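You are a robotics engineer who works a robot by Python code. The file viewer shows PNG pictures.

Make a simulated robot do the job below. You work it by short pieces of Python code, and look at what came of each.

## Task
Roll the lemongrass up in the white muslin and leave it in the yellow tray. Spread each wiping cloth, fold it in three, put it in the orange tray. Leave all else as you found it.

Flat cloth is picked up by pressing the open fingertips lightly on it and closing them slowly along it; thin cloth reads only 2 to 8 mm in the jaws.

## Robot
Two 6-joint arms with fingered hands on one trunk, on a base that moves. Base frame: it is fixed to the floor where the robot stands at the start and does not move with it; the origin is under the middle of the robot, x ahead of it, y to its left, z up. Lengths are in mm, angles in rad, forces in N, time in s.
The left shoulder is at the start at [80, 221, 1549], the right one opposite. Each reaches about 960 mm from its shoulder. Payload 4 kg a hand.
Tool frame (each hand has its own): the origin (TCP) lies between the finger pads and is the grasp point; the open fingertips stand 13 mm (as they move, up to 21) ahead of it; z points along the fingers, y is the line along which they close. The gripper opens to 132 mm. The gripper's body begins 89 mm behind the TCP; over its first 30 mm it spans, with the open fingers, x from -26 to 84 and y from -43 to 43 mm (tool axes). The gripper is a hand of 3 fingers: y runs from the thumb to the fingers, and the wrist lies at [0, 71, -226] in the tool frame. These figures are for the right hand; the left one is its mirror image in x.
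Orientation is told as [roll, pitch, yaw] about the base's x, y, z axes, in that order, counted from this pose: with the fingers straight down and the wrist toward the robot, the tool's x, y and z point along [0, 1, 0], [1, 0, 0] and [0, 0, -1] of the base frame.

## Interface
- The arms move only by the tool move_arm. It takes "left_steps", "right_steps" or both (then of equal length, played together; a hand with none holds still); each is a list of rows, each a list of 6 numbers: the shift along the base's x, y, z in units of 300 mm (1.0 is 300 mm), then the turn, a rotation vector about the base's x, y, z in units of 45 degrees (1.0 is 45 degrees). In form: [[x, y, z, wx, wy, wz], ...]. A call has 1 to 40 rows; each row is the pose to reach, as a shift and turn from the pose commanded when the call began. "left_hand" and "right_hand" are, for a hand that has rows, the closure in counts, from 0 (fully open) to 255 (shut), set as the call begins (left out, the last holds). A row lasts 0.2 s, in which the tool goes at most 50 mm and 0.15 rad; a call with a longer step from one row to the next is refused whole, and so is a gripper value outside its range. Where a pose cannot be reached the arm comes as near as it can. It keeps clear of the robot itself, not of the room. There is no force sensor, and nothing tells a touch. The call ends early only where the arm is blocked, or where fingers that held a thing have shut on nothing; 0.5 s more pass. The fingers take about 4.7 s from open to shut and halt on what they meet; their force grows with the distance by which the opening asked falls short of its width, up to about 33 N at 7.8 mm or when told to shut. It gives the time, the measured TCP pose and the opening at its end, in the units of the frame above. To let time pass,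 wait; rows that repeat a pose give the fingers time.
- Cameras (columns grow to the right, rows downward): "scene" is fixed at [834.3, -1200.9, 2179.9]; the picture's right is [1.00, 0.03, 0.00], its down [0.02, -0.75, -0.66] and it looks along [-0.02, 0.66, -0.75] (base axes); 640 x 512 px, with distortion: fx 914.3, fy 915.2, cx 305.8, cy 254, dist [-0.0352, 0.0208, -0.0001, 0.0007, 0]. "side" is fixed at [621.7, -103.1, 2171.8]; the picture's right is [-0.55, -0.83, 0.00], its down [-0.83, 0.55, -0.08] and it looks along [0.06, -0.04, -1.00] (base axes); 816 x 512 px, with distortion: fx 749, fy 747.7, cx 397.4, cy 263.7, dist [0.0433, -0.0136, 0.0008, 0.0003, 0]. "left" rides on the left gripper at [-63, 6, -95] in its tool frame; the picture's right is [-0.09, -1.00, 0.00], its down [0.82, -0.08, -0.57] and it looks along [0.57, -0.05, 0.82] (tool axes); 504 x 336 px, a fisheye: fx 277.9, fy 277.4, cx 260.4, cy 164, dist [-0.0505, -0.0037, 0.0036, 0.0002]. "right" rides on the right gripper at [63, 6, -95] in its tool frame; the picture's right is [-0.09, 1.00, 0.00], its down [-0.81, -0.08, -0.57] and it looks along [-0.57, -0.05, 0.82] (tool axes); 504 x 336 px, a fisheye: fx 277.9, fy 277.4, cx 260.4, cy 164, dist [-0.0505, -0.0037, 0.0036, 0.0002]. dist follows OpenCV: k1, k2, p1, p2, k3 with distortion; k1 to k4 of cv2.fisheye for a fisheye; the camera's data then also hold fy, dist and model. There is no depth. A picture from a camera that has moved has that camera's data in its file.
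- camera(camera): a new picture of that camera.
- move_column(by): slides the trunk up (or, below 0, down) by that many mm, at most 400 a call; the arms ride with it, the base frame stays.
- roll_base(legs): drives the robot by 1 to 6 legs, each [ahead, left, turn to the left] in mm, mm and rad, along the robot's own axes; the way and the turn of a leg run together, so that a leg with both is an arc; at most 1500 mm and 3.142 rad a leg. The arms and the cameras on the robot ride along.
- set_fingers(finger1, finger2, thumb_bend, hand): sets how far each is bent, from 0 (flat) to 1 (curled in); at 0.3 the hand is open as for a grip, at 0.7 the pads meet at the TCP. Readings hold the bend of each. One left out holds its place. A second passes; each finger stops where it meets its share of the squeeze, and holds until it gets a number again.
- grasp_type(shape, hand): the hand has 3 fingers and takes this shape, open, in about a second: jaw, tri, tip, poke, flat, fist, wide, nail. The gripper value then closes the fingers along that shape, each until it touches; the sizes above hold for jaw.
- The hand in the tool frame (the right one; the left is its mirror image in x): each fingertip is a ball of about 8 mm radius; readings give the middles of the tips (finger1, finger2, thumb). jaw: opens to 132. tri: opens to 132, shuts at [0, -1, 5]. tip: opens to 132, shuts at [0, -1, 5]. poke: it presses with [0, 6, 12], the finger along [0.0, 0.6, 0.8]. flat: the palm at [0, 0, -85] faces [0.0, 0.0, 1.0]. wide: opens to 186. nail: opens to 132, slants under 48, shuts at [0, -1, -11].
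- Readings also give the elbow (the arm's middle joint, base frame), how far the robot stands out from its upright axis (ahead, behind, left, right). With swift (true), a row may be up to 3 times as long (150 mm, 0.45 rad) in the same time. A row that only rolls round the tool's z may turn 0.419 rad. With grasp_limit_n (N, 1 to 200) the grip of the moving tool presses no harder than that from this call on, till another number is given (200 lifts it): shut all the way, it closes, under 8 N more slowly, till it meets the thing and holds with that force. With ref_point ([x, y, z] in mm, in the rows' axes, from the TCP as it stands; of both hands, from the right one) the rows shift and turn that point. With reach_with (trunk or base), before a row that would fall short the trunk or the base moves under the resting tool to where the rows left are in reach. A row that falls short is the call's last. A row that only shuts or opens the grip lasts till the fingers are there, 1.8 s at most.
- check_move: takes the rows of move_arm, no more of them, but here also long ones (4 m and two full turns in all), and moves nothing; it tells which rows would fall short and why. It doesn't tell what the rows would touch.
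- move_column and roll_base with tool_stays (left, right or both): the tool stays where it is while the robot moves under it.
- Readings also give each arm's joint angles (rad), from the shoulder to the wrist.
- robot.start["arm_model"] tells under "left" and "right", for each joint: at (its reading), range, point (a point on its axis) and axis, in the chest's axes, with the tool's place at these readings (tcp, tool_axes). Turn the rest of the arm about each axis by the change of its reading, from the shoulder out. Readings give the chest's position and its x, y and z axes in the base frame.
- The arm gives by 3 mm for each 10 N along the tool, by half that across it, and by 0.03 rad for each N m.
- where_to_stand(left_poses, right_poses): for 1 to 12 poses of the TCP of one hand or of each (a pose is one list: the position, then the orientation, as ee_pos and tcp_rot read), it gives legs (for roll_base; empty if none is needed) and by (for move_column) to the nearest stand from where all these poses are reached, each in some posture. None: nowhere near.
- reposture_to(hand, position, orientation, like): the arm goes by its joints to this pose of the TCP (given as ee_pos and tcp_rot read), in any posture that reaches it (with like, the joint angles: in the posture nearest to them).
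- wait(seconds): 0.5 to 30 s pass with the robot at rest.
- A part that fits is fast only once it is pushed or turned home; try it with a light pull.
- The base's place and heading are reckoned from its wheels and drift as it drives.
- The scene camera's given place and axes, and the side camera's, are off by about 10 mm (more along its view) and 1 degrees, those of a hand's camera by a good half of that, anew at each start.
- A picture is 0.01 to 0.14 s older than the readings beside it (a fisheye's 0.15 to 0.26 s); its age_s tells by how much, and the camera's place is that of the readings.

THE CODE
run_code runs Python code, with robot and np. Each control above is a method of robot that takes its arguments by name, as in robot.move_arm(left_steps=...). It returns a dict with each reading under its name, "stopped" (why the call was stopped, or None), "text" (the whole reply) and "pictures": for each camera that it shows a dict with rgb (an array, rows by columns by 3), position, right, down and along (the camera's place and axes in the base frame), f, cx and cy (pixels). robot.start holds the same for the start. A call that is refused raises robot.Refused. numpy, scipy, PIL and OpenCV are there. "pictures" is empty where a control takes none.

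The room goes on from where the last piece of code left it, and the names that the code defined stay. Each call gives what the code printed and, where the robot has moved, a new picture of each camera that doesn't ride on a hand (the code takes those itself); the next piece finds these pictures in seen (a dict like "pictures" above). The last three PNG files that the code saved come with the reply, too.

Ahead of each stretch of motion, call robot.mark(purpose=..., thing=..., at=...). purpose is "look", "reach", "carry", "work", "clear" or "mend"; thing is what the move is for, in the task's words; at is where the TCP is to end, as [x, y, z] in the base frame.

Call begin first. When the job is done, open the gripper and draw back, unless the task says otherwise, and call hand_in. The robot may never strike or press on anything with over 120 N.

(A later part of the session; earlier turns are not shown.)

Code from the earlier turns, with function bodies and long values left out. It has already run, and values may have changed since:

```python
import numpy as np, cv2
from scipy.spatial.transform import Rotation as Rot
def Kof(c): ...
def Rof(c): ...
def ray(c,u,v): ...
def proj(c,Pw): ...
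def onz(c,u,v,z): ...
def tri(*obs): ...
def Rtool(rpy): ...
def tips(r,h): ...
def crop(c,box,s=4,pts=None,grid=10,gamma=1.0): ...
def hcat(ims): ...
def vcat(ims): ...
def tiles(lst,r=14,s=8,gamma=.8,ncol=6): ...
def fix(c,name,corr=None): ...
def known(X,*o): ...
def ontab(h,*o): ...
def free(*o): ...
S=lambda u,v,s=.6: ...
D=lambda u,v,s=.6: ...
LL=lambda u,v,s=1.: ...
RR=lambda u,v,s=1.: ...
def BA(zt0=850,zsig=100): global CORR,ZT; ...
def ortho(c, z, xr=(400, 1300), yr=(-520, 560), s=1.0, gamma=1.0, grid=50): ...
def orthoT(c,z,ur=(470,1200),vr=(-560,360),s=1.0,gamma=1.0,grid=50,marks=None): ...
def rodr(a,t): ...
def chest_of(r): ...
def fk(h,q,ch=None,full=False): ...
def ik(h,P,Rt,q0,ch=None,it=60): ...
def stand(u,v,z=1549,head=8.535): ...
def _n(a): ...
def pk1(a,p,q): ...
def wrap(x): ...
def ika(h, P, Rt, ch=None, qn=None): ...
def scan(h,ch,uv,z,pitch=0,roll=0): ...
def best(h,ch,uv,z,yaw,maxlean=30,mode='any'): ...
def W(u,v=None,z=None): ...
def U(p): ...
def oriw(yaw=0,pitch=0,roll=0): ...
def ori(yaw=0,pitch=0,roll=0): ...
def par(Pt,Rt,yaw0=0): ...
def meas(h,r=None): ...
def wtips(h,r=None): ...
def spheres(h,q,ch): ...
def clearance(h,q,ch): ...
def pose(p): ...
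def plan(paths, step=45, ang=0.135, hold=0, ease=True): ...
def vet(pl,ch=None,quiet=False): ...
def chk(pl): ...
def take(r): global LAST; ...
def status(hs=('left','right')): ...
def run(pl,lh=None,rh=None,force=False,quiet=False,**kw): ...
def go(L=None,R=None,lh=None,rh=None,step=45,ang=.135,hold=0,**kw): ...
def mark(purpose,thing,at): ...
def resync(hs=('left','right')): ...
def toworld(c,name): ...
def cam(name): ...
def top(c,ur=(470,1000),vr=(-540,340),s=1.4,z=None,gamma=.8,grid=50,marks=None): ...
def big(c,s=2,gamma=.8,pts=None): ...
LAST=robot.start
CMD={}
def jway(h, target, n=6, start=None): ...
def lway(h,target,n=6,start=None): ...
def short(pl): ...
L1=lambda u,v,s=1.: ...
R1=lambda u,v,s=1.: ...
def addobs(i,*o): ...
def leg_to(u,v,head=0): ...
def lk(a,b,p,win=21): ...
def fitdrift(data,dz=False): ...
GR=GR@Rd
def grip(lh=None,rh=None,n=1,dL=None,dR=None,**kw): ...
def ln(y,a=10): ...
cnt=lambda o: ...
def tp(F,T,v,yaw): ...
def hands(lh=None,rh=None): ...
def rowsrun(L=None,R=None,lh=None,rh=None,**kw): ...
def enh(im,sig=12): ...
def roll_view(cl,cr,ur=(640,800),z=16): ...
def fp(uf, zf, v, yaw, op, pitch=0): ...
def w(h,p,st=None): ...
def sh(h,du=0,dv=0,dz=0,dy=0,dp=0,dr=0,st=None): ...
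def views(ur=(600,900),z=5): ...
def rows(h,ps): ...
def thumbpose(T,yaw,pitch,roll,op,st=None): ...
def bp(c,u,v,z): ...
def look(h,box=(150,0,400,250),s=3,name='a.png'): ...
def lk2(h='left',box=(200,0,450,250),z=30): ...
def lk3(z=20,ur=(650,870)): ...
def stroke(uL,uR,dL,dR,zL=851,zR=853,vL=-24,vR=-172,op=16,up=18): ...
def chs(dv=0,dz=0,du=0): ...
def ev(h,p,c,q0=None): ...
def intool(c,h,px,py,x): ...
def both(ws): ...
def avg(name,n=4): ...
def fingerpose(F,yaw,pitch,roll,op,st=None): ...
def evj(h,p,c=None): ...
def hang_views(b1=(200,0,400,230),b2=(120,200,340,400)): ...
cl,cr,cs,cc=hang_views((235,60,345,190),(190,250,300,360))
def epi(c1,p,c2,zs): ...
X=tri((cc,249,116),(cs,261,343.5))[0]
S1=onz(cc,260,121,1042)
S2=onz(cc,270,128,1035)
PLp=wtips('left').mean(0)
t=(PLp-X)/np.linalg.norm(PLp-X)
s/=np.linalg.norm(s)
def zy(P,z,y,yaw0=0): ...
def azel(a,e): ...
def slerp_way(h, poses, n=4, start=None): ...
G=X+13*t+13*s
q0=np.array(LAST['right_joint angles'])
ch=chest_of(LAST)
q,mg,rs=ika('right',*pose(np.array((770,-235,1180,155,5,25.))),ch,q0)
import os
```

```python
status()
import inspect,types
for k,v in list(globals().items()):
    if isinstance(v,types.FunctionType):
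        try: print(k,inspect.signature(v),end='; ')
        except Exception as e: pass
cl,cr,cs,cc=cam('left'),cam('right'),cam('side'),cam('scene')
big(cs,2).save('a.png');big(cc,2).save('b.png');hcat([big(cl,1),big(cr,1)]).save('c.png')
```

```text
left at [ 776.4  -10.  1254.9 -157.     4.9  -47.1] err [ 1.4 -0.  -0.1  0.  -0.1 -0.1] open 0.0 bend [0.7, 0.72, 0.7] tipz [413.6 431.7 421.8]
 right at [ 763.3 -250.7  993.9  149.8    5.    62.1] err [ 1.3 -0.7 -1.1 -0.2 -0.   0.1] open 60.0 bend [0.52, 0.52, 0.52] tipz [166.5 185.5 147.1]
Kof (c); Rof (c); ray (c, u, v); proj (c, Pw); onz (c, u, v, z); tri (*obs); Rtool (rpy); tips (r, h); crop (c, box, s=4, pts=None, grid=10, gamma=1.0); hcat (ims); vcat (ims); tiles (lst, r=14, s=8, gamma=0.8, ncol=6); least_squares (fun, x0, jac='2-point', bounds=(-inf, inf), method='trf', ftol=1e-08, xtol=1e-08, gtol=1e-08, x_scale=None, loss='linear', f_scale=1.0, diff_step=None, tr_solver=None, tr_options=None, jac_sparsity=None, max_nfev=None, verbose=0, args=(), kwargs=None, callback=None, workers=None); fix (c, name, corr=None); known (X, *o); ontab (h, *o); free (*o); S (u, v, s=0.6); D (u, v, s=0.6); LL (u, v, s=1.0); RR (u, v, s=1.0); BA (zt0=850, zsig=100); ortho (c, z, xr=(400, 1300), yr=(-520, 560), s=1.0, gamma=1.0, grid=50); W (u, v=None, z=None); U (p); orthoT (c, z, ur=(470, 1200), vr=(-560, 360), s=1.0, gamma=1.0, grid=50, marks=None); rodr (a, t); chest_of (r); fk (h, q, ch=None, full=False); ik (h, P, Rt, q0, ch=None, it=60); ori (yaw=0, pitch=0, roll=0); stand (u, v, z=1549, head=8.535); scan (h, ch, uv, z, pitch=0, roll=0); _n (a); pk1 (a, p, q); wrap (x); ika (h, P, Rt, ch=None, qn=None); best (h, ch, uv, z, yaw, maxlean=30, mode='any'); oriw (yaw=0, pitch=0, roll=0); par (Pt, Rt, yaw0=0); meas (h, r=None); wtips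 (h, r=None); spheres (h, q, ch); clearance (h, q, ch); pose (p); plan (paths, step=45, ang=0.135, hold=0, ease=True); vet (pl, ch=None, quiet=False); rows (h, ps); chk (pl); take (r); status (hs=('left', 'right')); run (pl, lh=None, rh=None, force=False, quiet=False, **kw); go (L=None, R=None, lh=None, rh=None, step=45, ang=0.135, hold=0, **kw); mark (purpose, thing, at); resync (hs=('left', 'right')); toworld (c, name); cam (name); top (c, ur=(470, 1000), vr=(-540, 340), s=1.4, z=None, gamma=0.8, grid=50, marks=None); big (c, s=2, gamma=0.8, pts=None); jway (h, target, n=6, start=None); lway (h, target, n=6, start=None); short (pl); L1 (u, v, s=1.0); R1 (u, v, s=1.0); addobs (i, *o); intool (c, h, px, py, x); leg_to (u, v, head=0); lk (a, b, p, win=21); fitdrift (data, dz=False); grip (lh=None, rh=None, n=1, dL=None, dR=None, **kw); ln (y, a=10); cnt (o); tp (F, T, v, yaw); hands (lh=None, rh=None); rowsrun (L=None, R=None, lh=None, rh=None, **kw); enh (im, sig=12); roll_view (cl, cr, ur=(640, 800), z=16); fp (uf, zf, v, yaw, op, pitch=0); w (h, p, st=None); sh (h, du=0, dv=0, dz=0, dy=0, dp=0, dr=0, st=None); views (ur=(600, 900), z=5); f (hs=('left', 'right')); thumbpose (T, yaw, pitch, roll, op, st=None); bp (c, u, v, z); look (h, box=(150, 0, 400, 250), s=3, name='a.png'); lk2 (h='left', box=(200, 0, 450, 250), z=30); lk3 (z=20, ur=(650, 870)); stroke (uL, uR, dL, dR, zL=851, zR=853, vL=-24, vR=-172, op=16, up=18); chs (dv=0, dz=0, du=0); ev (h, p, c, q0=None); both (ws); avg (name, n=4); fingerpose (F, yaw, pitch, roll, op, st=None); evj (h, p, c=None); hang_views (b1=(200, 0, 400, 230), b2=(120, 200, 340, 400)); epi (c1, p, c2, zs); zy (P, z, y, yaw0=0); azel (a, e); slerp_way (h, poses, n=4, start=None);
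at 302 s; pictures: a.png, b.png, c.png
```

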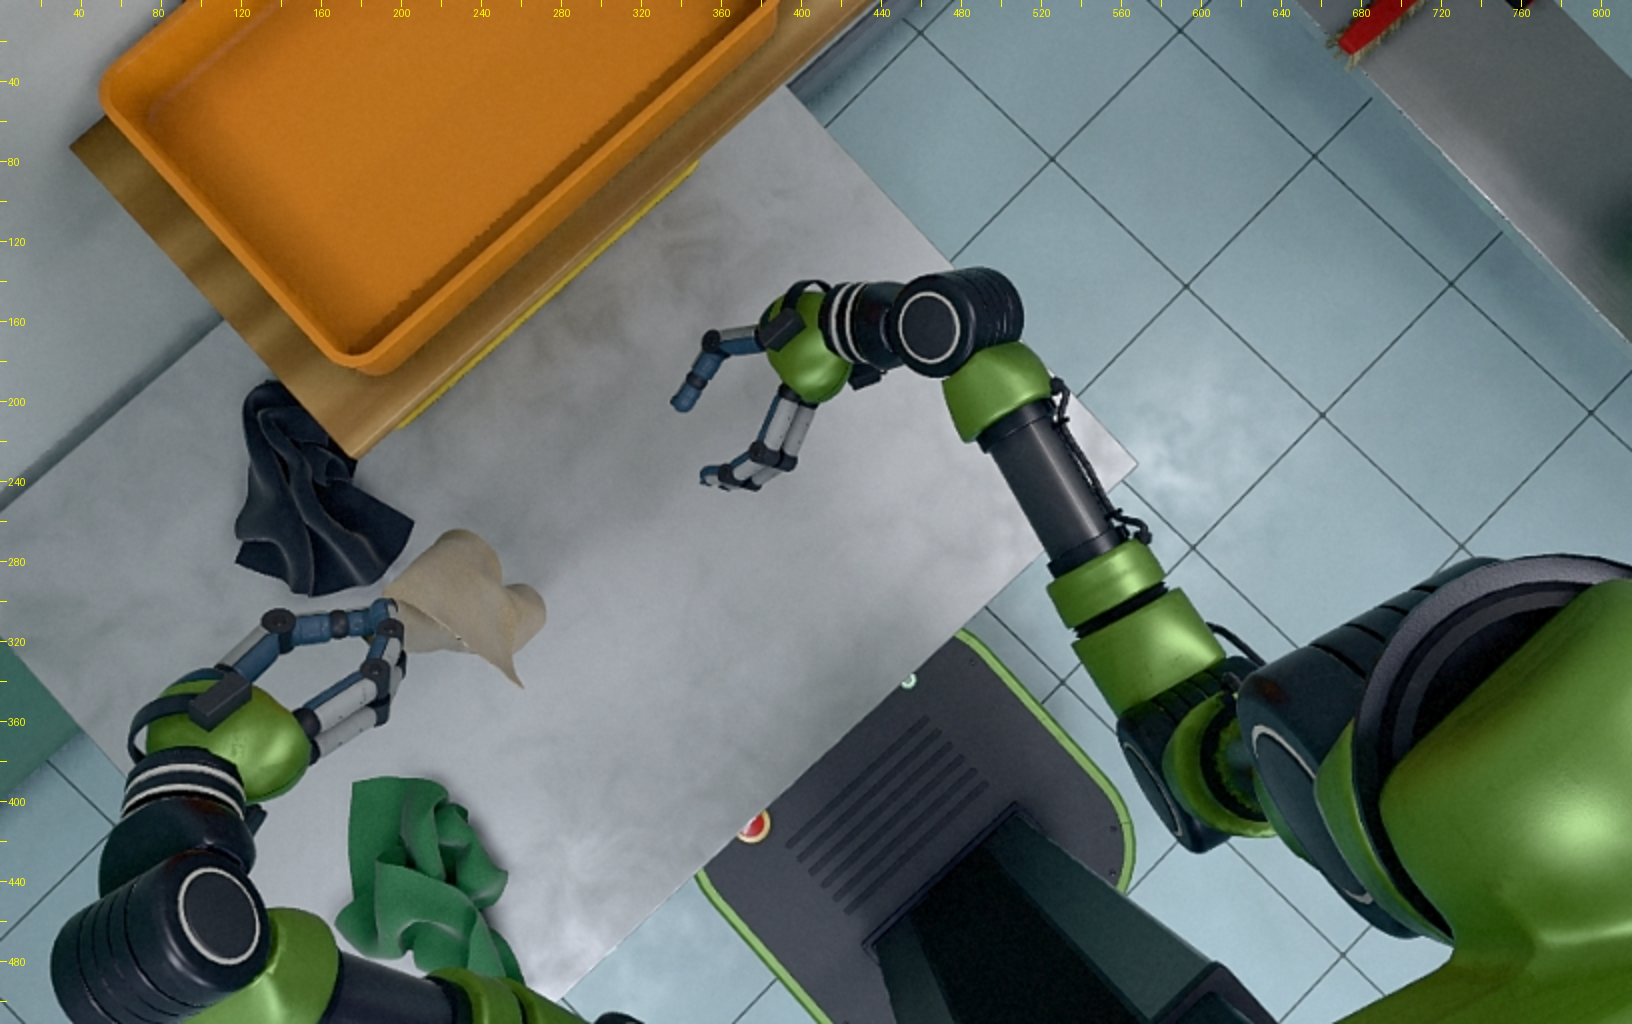

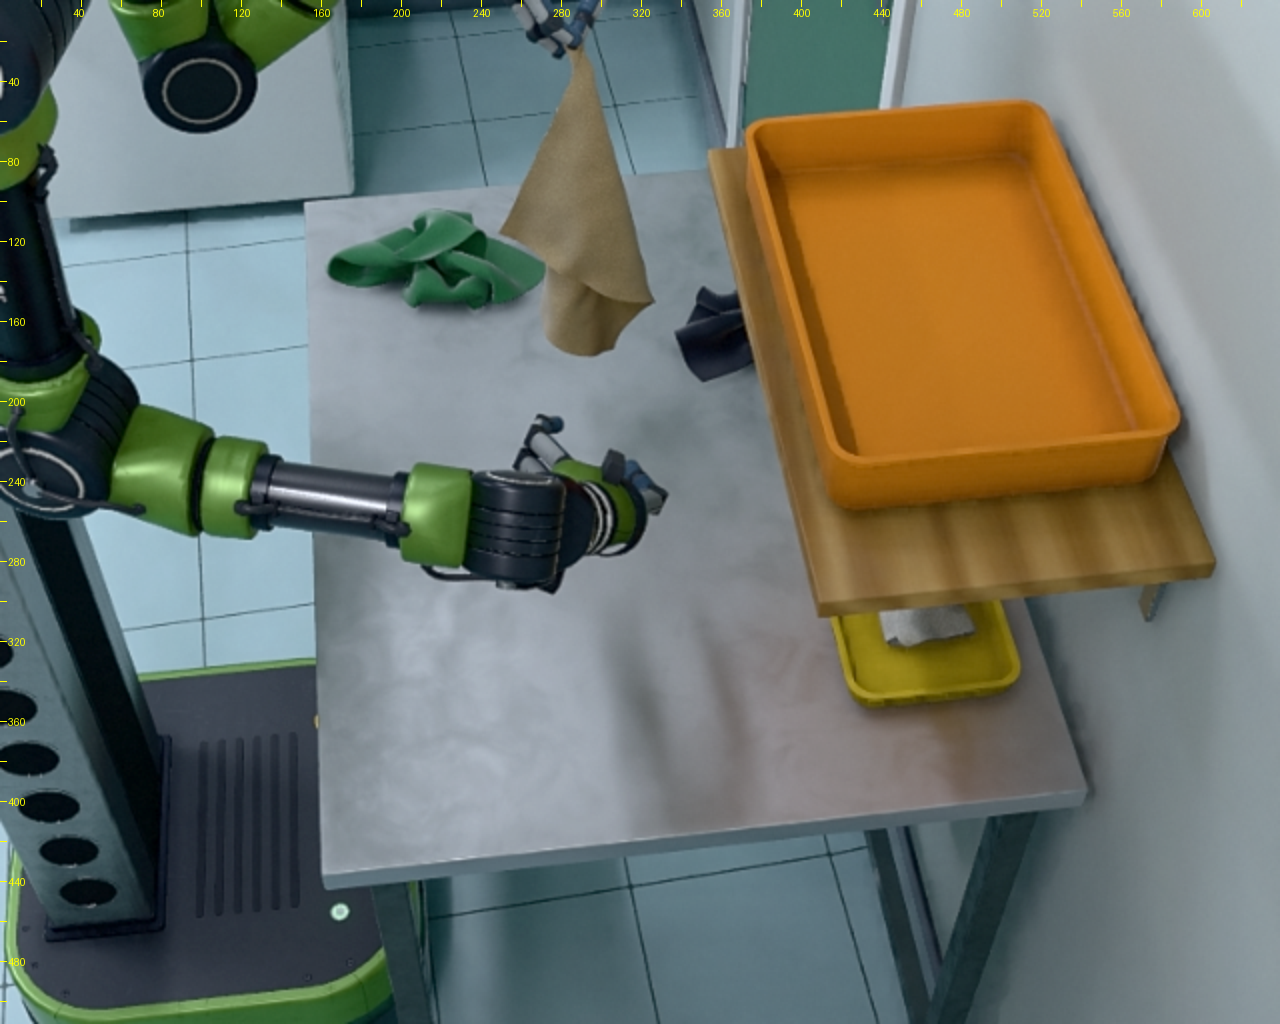

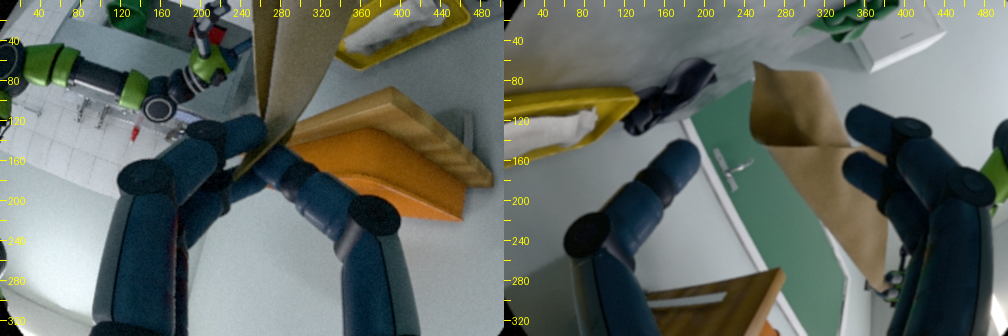

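```python
print(G,X)
for az in (15,22,30,38):
  for el in (-10,-20,-30,-40):
    p=zy(G,azel(az,el),azel(az+90,0),150)
    z=azel(az,el);pre=np.array(p,float);pre[:3]-=55*z
    try:
        ws=jway('right',tuple(pre),6)+[tuple(p)]
        pl=plan({'right':ws});print(az,el,np.round(p,0),end=' ');vet(pl)
    except Exception as e: print(az,el,e)
```

```text
[ 723.   -22.5 1060.7] [ 706.8  -20.2 1052.3]
15 -10 [ 723.  -23. 1061.  105.   77.   21.] right: 22 rows, limit margin(row,joint) (np.float64(0.185), 19, 5), reach 138, dq 0.17, clear 120 palm/table, q [-1.28, -0.04, 0.0, 1.47, -1.41, -1.7, 0.04]
15 -20 [ 723.  -23. 1061.  105.   68.   18.] right: 20 rows, limit margin(row,joint) (np.float64(0.182), 17, 5), reach 164, dq 0.17, clear 124 palm/shelf, q [-1.26, -0.04, 0.0, 1.59, -1.3, -1.71, -0.17]
15 -30 [ 723.  -23. 1061.  105.   58.   16.] right: 18 rows, limit margin(row,joint) (np.float64(0.155), 16, 5), reach 184, dq 0.17, clear 122 palm/shelf, q [-1.22, -0.02, 0.0, 1.67, -1.18, -1.74, -0.37]
15 -40 [ 723.  -23. 1061.  105.   48.   13.] right: 17 rows, limit margin(row,joint) (np.float64(0.105), 15, 5), reach 193, dq 0.17, clear 119 palm/shelf, q [-1.17, 0.01, 0.0, 1.73, -1.08, -1.8, -0.56]
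22 -10 [ 723.  -23. 1061.  112.   74.   30.] right: 21 rows, limit margin(row,joint) (np.float64(0.329), 18, 5), reach 154, dq 0.18, clear 122 palm/table, q [-1.25, -0.11, 0.0, 1.54, -1.44, -1.56, 0.02]
22 -20 [ 723.  -23. 1061.  112.   65.   26.] right: 19 rows, limit margin(row,joint) (np.float64(0.324), 16, 5), reach 180, dq 0.18, clear 125 palm/shelf, q [-1.23, -0.11, 0.0, 1.66, -1.3, -1.57, -0.21]
22 -30 [ 723.  -23. 1061.  112.   56.   22.] right: 17 rows, limit margin(row,joint) (np.float64(0.293), 15, 5), reach 193, dq 0.18, clear 123 palm/shelf, q [-1.2, -0.09, 0.0, 1.74, -1.18, -1.61, -0.43]
22 -40 [ 723.  -23. 1061.  112.   46.   19.] right: 16 rows, limit margin(row,joint) (np.float64(0.231), 14, 5), reach 194, dq 0.17, clear 120 palm/shelf, q [-1.15, -0.04, 0.0, 1.79, -1.06, -1.68, -0.64]
30 -10 [ 723.  -23. 1061.  120.   69.   40.] right: 19 rows, limit margin(row,joint) (np.float64(0.383), 0, 6), reach 170, dq 0.20, clear 124 palm/table, q [-1.21, -0.18, 0.0, 1.62, -1.46, -1.37, 0.0]
30 -20 [ 723.  -23. 1061.  120.   61.   35.] right: 17 rows, limit margin(row,joint) (np.float64(0.382), 0, 6), reach 193, dq 0.20, clear 126 palm/shelf, q [-1.19, -0.18, 0.0, 1.73, -1.3, -1.39, -0.25]
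30 -30 [ 723.  -23. 1061.  120.   52.   30.] right: 15 rows, limit margin(row,joint) (np.float64(0.382), 0, 6), reach 195, dq 0.20, clear 124 palm/shelf, q [-1.15, -0.15, 0.0, 1.81, -1.16, -1.44, -0.5]
30 -40 [ 723.  -23. 1061.  120.   43.   25.] right: 14 rows, limit margin(row,joint) (np.float64(0.372), 0, 6), reach 196, dq 0.20, clear 120 palm/shelf, q [-1.11, -0.1, 0.0, 1.85, -1.04, -1.53, -0.72]
38 -10 [ 723.  -23. 1061.  128.   63.   49.] right: 17 rows, limit margin(row,joint) (np.float64(0.395), 0, 6), reach 184, dq 0.22, clear 121 cam/table, q [-1.14, -0.25, 0.0, 1.67, -1.49, -1.16, -0.01]
38 -20 [ 723.  -23. 1061.  128.   55.   43.] right: 15 rows, limit margin(row,joint) (np.float64(0.395), 0, 6), reach 194, dq 0.23, clear 128 palm/shelf, q [-1.12, -0.24, 0.0, 1.78, -1.3, -1.19, -0.3]
38 -30 [ 723.  -23. 1061.  128.   47.   37.] right: 13 rows, limit margin(row,joint) (np.float64(0.397), 0, 6), reach 196, dq 0.24, clear 125 palm/shelf, q [-1.09, -0.21, 0.0, 1.86, -1.13, -1.26, -0.58]
38 -40 [ 723.  -23. 1061.  128.   39.   31.] right: 12 rows, limit margin(row,joint) (np.float64(0.387), 0, 6), reach 198, dq 0.22, clear 121 palm/shelf, q [-1.07, -0.16, 0.0, 1.9, -0.99, -1.37, -0.82]
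at 302 s; pictures: none, as the robot has not moved
```

```python
az,el=22,-20
p=np.array(zy(G,azel(az,el),azel(az+90,0),150));z=azel(az,el);pre=p.copy();pre[:3]-=50*z
ws=jway('right',tuple(pre),6)
pl=plan({'right':ws});vet(pl);print(np.round(pl['right'],0))
for q in pl['right'][::2]:
    R_=oriw(*q[3:]);print(np.round(q[:3]+R_@[12,39,5]),np.round(q[:3]+R_@[0,-39,5]))
short(pl)
```

```text
right: 17 rows, limit margin(row,joint) (np.float64(0.318), 16, 5), reach 192, dq 0.19, clear 125 palm/shelf, q [-1.35, -0.19, 0.0, 1.79, -1.3, -1.69, -0.22]
[[ 745. -226.  983.  148.   -1.   60.]
 [ 728. -202.  971.  145.   -6.   57.]
 [ 710. -180.  956.  140.   -9.   53.]
 [ 693. -165.  942.  136.  -11.   48.]
 [ 682. -153.  930.  132.  -12.   42.]
 [ 675. -144.  920.  128.  -10.   36.]
 [ 671. -138.  913.  124.   -6.   31.]
 [ 672. -132.  914.  121.   -0.   25.]
 [ 676. -126.  919.  119.    6.   21.]
 [ 681. -120.  925.  117.   13.   19.]
 [ 687. -111.  938.  115.   21.   17.]
 [ 693. -100.  956.  114.   29.   17.]
 [ 695.  -90.  977.  114.   37.   16.]
 [ 695.  -78. 1000.  113.   44.   17.]
 [ 692.  -65. 1024.  113.   51.   19.]
 [ 687.  -53. 1050.  112.   58.   22.]
 [ 679.  -40. 1078.  112.   65.   26.]]
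[ 706. -216.  991.] [ 778. -231.  962.]
[ 673. -170.  970.] [ 737. -189.  929.]
[ 648. -136.  947.] [ 704. -169.  902.]
[ 639. -114.  925.] [ 691. -163.  891.]
[647. -97. 921.] [ 696. -157.  904.]
[661. -79. 933.] [ 706. -144.  929.]
[674. -56. 966.] [ 714. -124.  973.]
[ 675.  -31. 1010.] [ 710. -100. 1022.]
[ 665.   -4. 1065.] [ 698.  -75. 1076.]
at 302 s; pictures: scene, side
```

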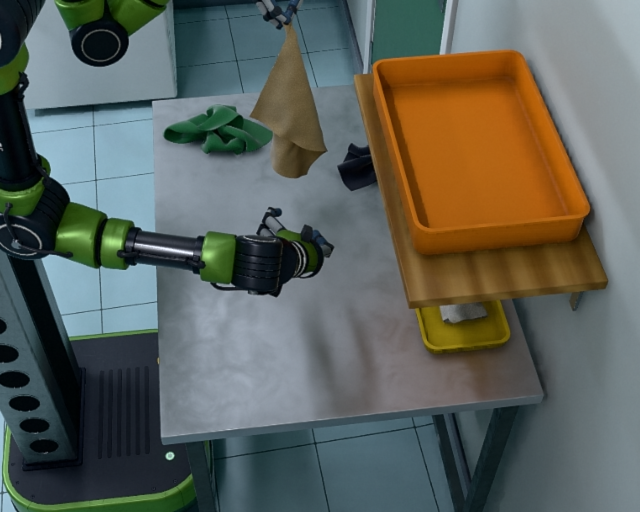

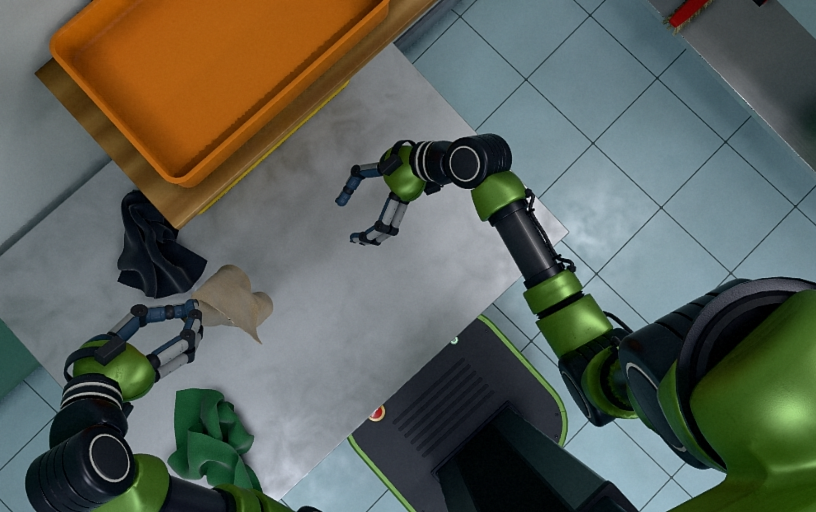

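```python
def jstraight(h,target,n=6,start=None,k=1.0):
    s=CMD[h] if start is None else np.array(start,float)
    ws=np.array(jway(h,target,n,start),float);a=np.linspace(0,1,n+1)[1:,None]
    lin=s[:3]+(np.array(target[:3],float)-s[:3])*a
    ws[:,:3]=k*lin+(1-k)*ws[:,:3]
    return [tuple(x) for x in ws]
for k in (1,.8,.6):
    pl=plan({'right':jstraight('right',tuple(pre),6,k=k)});vet(pl)
pl=plan({'right':jstraight('right',tuple(pre),6,k=1)});print(np.round(pl['right']))
```

```text
right: 17 rows, limit margin(row,joint) (np.float64(0.248), 9, 5), reach 196, dq 0.17, clear 90 palm/shelf, q [-1.35, -0.19, 0.0, 1.79, -1.3, -1.69, -0.22]
right: 17 rows, limit margin(row,joint) (np.float64(0.289), 13, 5), reach 196, dq 0.17, clear 102 neck/shelf, q [-1.35, -0.19, 0.0, 1.79, -1.3, -1.69, -0.22]
right: 17 rows, limit margin(row,joint) (np.float64(0.312), 14, 5), reach 195, dq 0.17, clear 112 neck/shelf, q [-1.35, -0.19, 0.0, 1.79, -1.3, -1.69, -0.22]
[[ 757. -238. 1000.  148.   -1.   60.]
 [ 752. -225. 1005.  145.   -6.   57.]
 [ 746. -209. 1011.  140.   -9.   53.]
 [ 740. -194. 1017.  136.  -11.   48.]
 [ 734. -179. 1023.  132.  -12.   42.]
 [ 728. -164. 1029.  128.  -10.   36.]
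 [ 722. -149. 1035.  124.   -6.   31.]
 [ 717. -134. 1041.  121.   -0.   25.]
 [ 712. -122. 1046.  119.    6.   21.]
 [ 707. -109. 1051.  117.   13.   19.]
 [ 702.  -97. 1055.  115.   21.   17.]
 [ 698.  -86. 1060.  114.   29.   17.]
 [ 694.  -76. 1064.  114.   37.   16.]
 [ 690.  -66. 1068.  113.   44.   17.]
 [ 686.  -57. 1071.  113.   51.   19.]
 [ 683.  -48. 1075.  112.   58.   22.]
 [ 679.  -40. 1078.  112.   65.   26.]]
at 302 s; pictures: none, as the robot has not moved
```

```python
mark('reach','corner of the tan wiping cloth',p)
run(pl,rh=cnt(56))
cl,cr,cs,cc=cam('left'),cam('right'),cam('side'),cam('scene')
big(cr,2,pts=np.array([X,G])).save('a.png')
hcat([crop(cs,(180,250,340,410),4,proj(cs,np.array([X,G])),grid=20),crop(cc,(180,20,340,180),4,proj(cc,np.array([X,G])),grid=20)]).save('b.png')
```

```text
right: 17 rows, limit margin(row,joint) (np.float64(0.248), 9, 5), reach 196, dq 0.17, clear 90 palm/shelf, q [-1.35, -0.19, 0.0, 1.79, -1.3, -1.69, -0.22]
t 305.8 chest [ 311.4 -134.  1559.5]
 right at [ 680.4  -40.3 1076.9  111.9   65.1   26.1] err [ 1.  -0.1 -0.9 -0.1  0.2 -0.1] open 55.4 bend [0.54, 0.53, 0.53] tipz [234.4 256.7 244.9]
at 306 s; pictures: scene, side, a.png, b.png
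```

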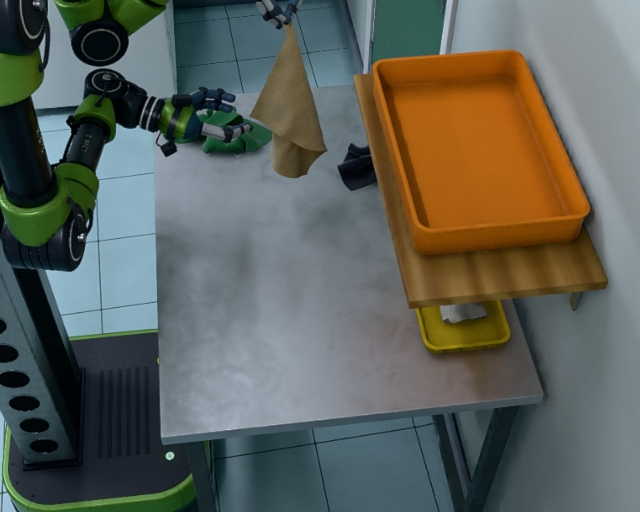

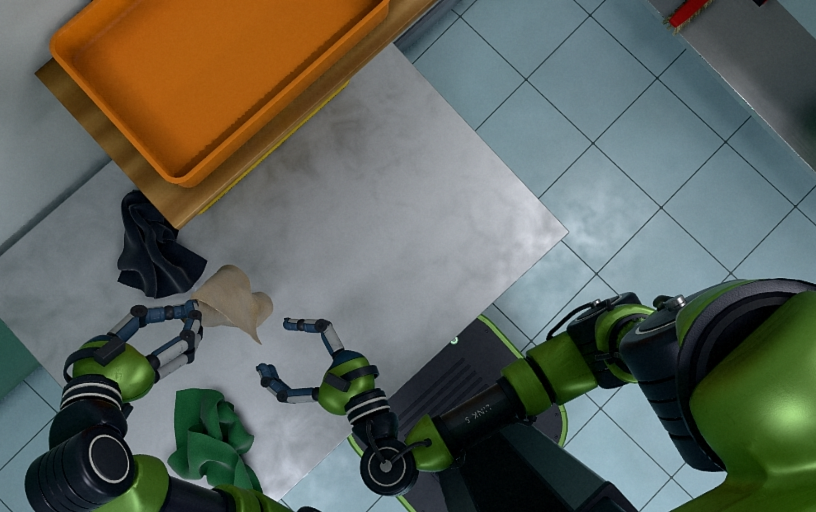

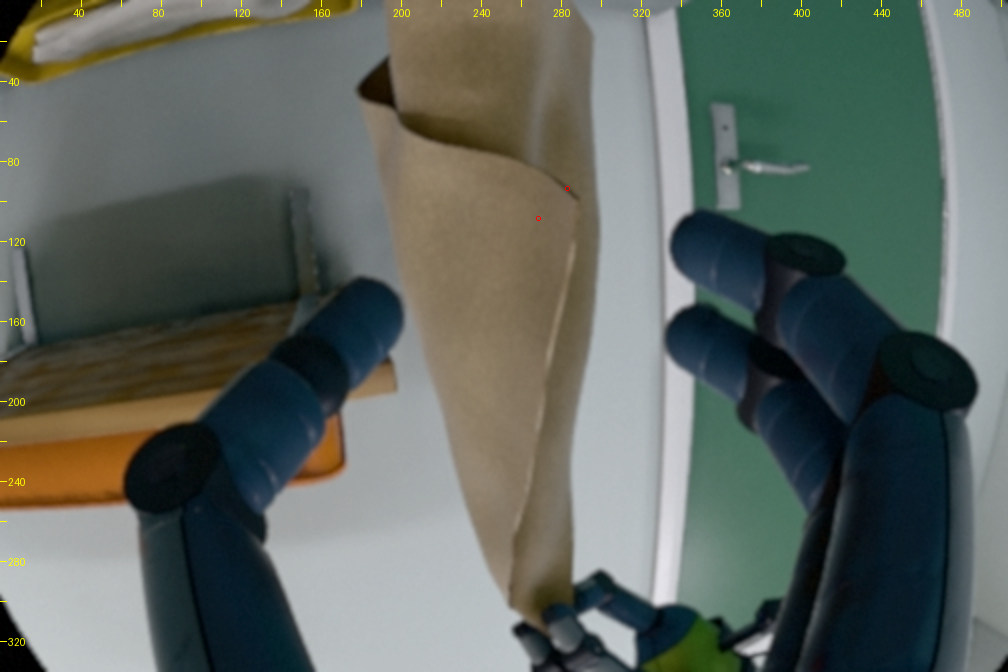

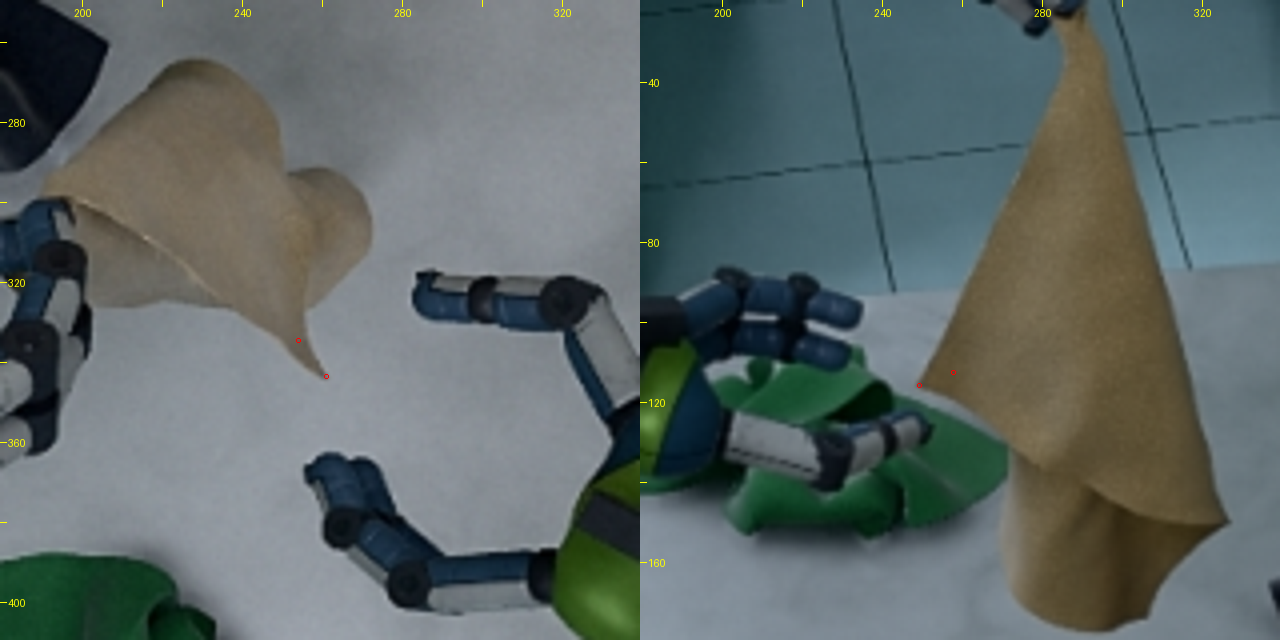

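```python
X2=tri((cr,288,99),(cs,261,343.5),(cc,249.3,115.7));print(X2)
R_=oriw(*CMD['right'][3:]);m=meas('right')
Xn=X2[0] if isinstance(X2,tuple) else X2
print('corner in tool',R_.T@(Xn-m[:3]))
print('t,s in tool',R_.T@t,R_.T@s)
# targets for the curtain
for u,z in((800,1190),(830,1180),(850,1170),(860,1150)):
  for pt,rl,yw in((10,20,170),(20,15,175),(25,10,180),(15,25,160)):
    print(u,z,pt,rl,yw,evj('right',(u,-300,z,yw,pt,rl)),evj('left',(u,-95,z,-yw,pt,-rl)))
```

```text
(array([ 706.6,  -19.7, 1054.2]), [2.0, 0.9, 1.3])
corner in tool [10.4  9.3 37.8]
t,s in tool [-1.  -0.1 -0. ] [ 0.  -0.5  0.8]
800 1190 10 20 170 0.20/6 0.29/3
800 1190 20 15 175 0.10/6 0.24/3
800 1190 25 10 180 0.01/6 0.24/3
800 1190 15 25 160 0.20/3 0.26/3
830 1180 10 20 170 0.20/6 0.38/3
830 1180 20 15 175 0.10/6 0.33/3
830 1180 25 10 180 0.00/6 0.33/3
830 1180 15 25 160 0.30/3 0.35/3
850 1170 10 20 170 0.19/6 0.46/3
850 1170 20 15 175 0.09/6 0.40/3
850 1170 25 10 180 -0.22/4 0.37/6
850 1170 15 25 160 0.38/3 0.43/3
860 1150 10 20 170 0.18/6 0.47/6
860 1150 20 15 175 0.08/6 0.44/6
860 1150 25 10 180 -0.22/4 0.38/6
860 1150 15 25 160 0.37/6 0.49/3
at 306 s; pictures: none, as the robot has not moved
```

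```python
tg=CMD['right'].copy();tg[:3]+=R_@[-7.6,-2.5,49]
mark('reach','corner of the tan wiping cloth',tg)
go(R=[tuple(tg)],rh=cnt(34),step=18,quiet=True)
r=run({'right':np.array([tg]*1)},rh=255,grasp_limit_n=25)
cr=cam('right');cc=cam('scene');cs=cam('side')
big(cr,2).save('a.png')
```

```text
right: 1 rows, limit margin(row,joint) (np.float64(0.443), 0, 5), reach 187, dq 0.00, clear 200 cam/table, q [-1.22, -0.11, 0.0, 1.69, -1.3, -1.56, -0.23]
t 309.2 chest [ 311.6 -133.8 1559.5]
 right at [ 726.5  -24.3 1067.4  112.    64.9   26.2] err [ 1.  -0.1 -0.8 -0.   0.  -0. ] open 0.0 bend [0.7, 0.71, 0.7] tipz [224.2 246.3 235.3]
at 310 s; pictures: scene, side, a.png
```

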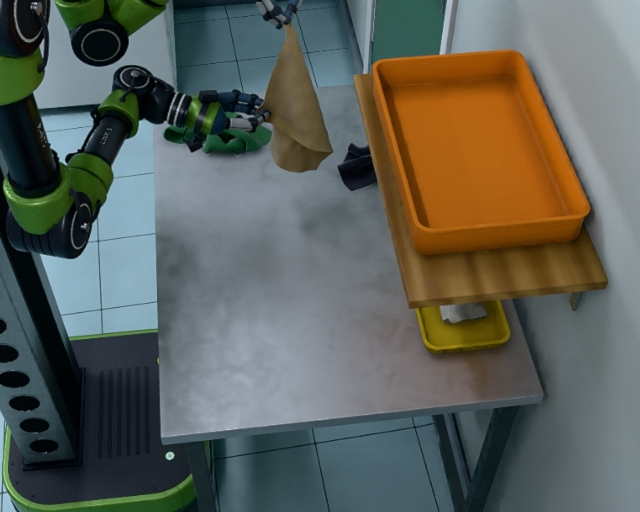

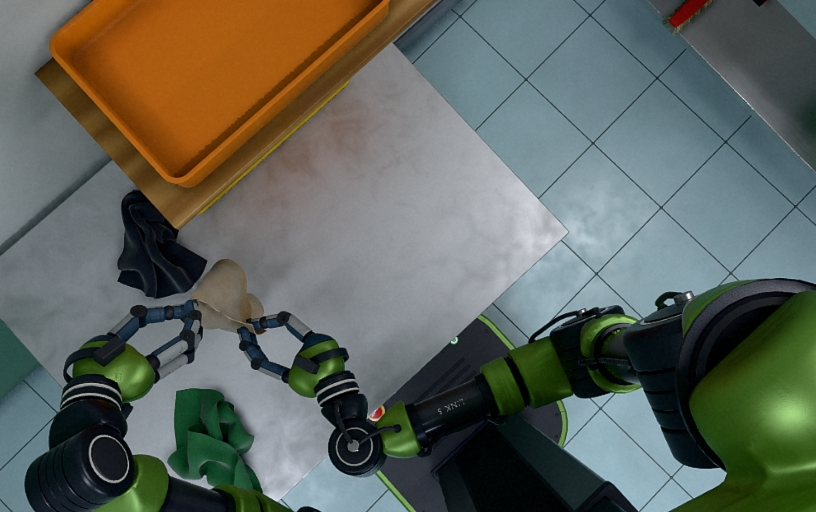

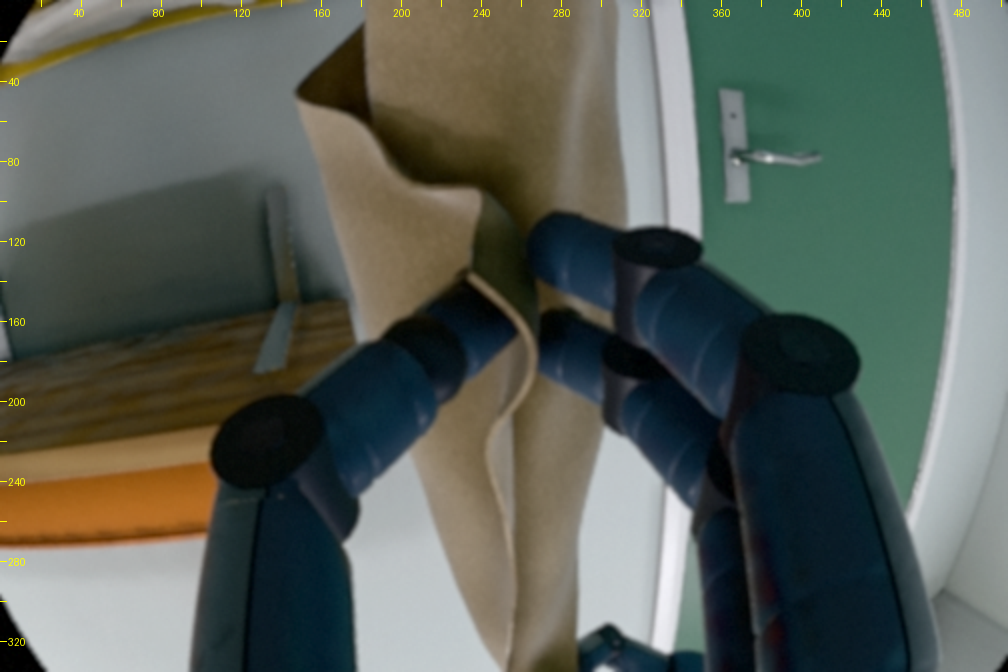

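```python
def tipc(p): return np.array(p[:3],float)+oriw(*p[3:6])@[0,0,5]
def tpose(T,yaw,pitch,roll,st=None):
    P=np.array(T,float)-oriw(yaw,pitch,roll)@[0,0,5];o=(*P,yaw,pitch,roll)
    return o if st is None else o+(st,)
TL,TR=tipc(CMD['left']),tipc(CMD['right']);print(TL,TR,np.linalg.norm(TL-TR))
def curtain_way(L1_,R1_,n=8,dist=None,dmin=None):
    # both hands from the present poses to the two given; the pinch line turns on an arc
    TL,TR=tipc(CMD['left']),tipc(CMD['right']);TL1,TR1=tipc(L1_),tipc(R1_)
    oL=jway('left',L1_,n);oR=jway('right',R1_,n);d0,d1=TR-TL,TR1-TL1;L0,L1n=np.linalg.norm(d0),np.linalg.norm(d1)
    a0,a1=d0/L0,d1/L1n;om=np.arccos(a0@a1);wl=[];wr=[]
    for i,a in enumerate(np.linspace(0,1,n+1)[1:]):
        d=(np.sin((1-a)*om)*a0+np.sin(a*om)*a1)/np.sin(om)*(L0+(L1n-L0)*a-10*np.sin(np.pi*a))
        tl=TL+(TL1-TL)*a
        wl.append(tpose(tl,*oL[i][3:6]));wr.append(tpose(tl+d,*oR[i][3:6]))
    return wl,wr
for pt,rl,yw in((15,20,168),(20,20,168),(20,15,170),(25,20,165)):
    L1_=tpose((845,-55,1160),-yw,pt,-rl);R1_=tpose((845,-245,1160),yw,pt,rl)
    wl,wr=curtain_way(L1_,R1_);pl=plan({'left':wl,'right':wr});print(pt,rl,yw);vet(pl)
```

```text
[ 775.4  -13.7 1251.6] [ 729.9  -22.5 1066.4] 190.87916456873936
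15 20 168
left: 12 rows, limit margin(row,joint) (np.float64(0.19), 0, 3), reach 323, dq 0.06, clear 84 palm/o_front, q [-0.24, 0.01, 0.0, 2.19, -0.1, -1.25, -2.56]
right: 12 rows, limit margin(row,joint) (np.float64(0.363), 11, 6), reach 210, dq 0.25, clear 56 palm/o_front, q [-0.15, -0.0, 0.0, 2.2, -0.01, -1.25, -2.64]
arm-arm 45
20 20 168
left: 11 rows, limit margin(row,joint) (np.float64(0.187), 0, 3), reach 330, dq 0.07, clear 89 palm/o_front, q [-0.26, -0.04, 0.0, 2.21, -0.14, -1.14, -2.53]
right: 11 rows, limit margin(row,joint) (np.float64(0.339), 10, 3), reach 212, dq 0.27, clear 63 palm/o_front, q [-0.16, -0.06, 0.0, 2.23, -0.04, -1.13, -2.62]
arm-arm 48
20 15 170
left: 12 rows, limit margin(row,joint) (np.float64(0.186), 0, 3), reach 329, dq 0.07, clear 85 palm/o_front, q [-0.3, -0.03, 0.0, 2.21, -0.22, -1.17, -2.56]
right: 12 rows, limit margin(row,joint) (np.float64(0.338), 11, 3), reach 210, dq 0.25, clear 65 palm/o_front, q [-0.21, -0.05, 0.0, 2.23, -0.13, -1.15, -2.65]
arm-arm 47
25 20 165
left: 11 rows, limit margin(row,joint) (np.float64(0.183), 0, 3), reach 335, dq 0.08, clear 95 palm/o_front, q [-0.29, -0.09, 0.0, 2.23, -0.24, -1.05, -2.42]
right: 11 rows, limit margin(row,joint) (np.float64(0.322), 10, 3), reach 211, dq 0.27, clear 71 palm/o_front, q [-0.18, -0.11, 0.0, 2.24, -0.13, -1.03, -2.52]
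arm-arm 50
at 310 s; pictures: none, as the robot has not moved
```

```python
L1_=tpose((840,-55,1172),-168,20,-20);R1_=tpose((840,-245,1172),168,20,20)
wl,wr=curtain_way(L1_,R1_);pl=plan({'left':wl,'right':wr},step=22,ang=.11)
print([round(np.linalg.norm(tipc(a)-tipc(b))) for a,b in zip(pl['left'],pl['right'])])
mark('work','spread the tan wiping cloth',R1_)
assert not short(pl)
run(pl)
cl,cr,cs,cc=cam('left'),cam('right'),cam('side'),cam('scene')
hcat([big(cl,1),big(cr,1)]).save('a.png')
```

```text
[189, 187, 186, 184, 182, 181, 181, 181, 181, 182, 184, 186, 188, 190]
left: 14 rows, limit margin(row,joint) (np.float64(0.185), 0, 3), reach 341, dq 0.05, clear 97 palm/o_front, q [-0.26, -0.04, 0.0, 2.25, -0.14, -1.18, -2.53]
right: 14 rows, limit margin(row,joint) (np.float64(0.304), 13, 3), reach 208, dq 0.20, clear 71 palm/o_front, q [-0.16, -0.06, 0.0, 2.26, -0.05, -1.17, -2.62]
arm-arm 45
t 313.0 chest [ 312.1 -134.9 1559.5]
 left at [ 839.4  -53.9 1176.8 -168.1   20.   -20.3] err [ 1.  -0.6  0.4 -0.1 -0.  -0.3] open 0.0 bend [0.7, 0.72, 0.7] tipz [334.5 346.8 345. ]
 right at [ 839.7 -247.7 1175.1  167.8   20.2   19.8] err [ 1.4 -1.  -1.3 -0.2  0.2 -0.2] open 0.0 bend [0.72, 0.72, 0.7] tipz [335.6 344.  343.6]
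at 313 s; pictures: scene, side, a.png
```

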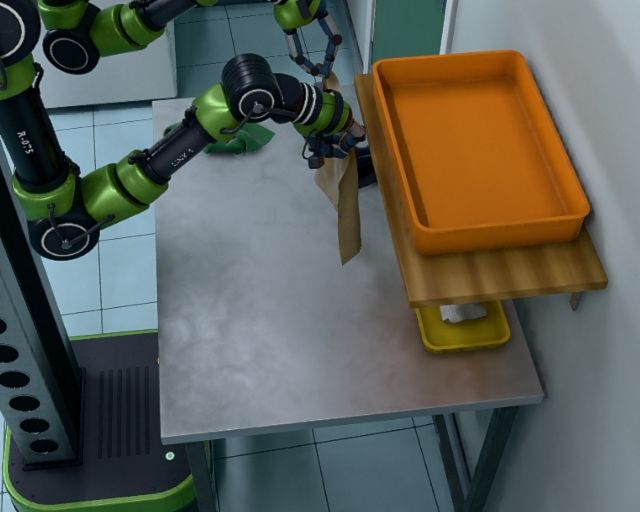

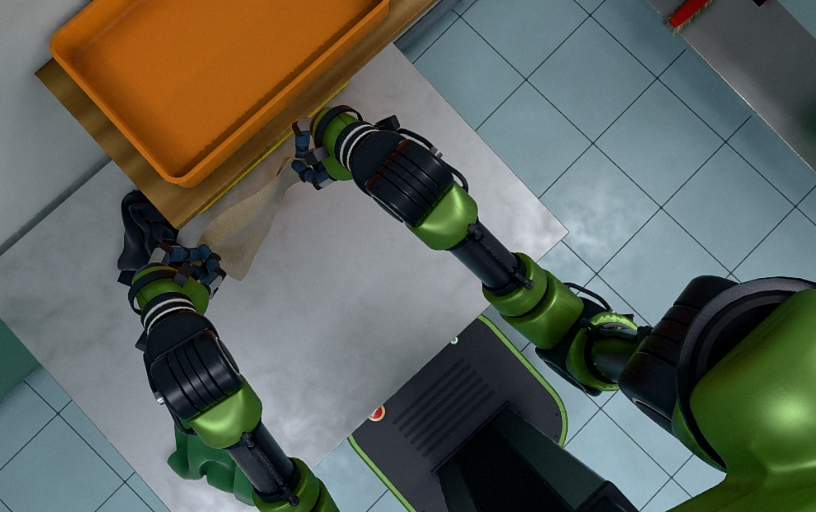

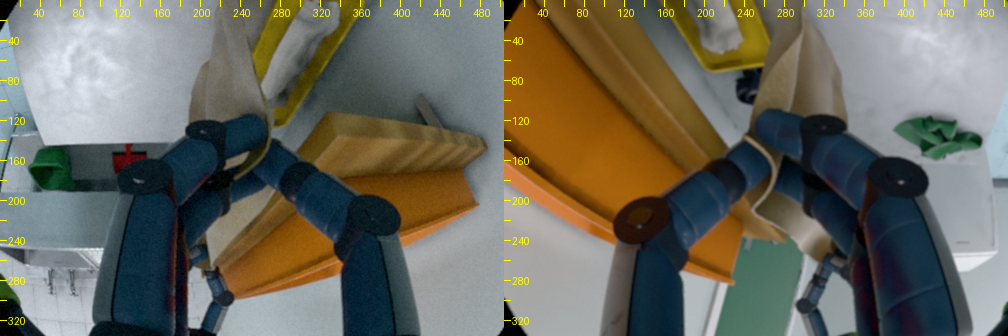

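```python
cl,cr,cs,cc=cam('left'),cam('right'),cam('side'),cam('scene')
hcat([crop(cs,(170,130,340,300),5,grid=20),crop(cc,(260,50,420,280),4,grid=20)]).save('a.png')
hcat([crop(cl,(150,0,330,320),3,grid=20),crop(cr,(200,0,380,320),3,grid=20)]).save('b.png')
```

```text
at 316 s; pictures: a.png, b.png
```

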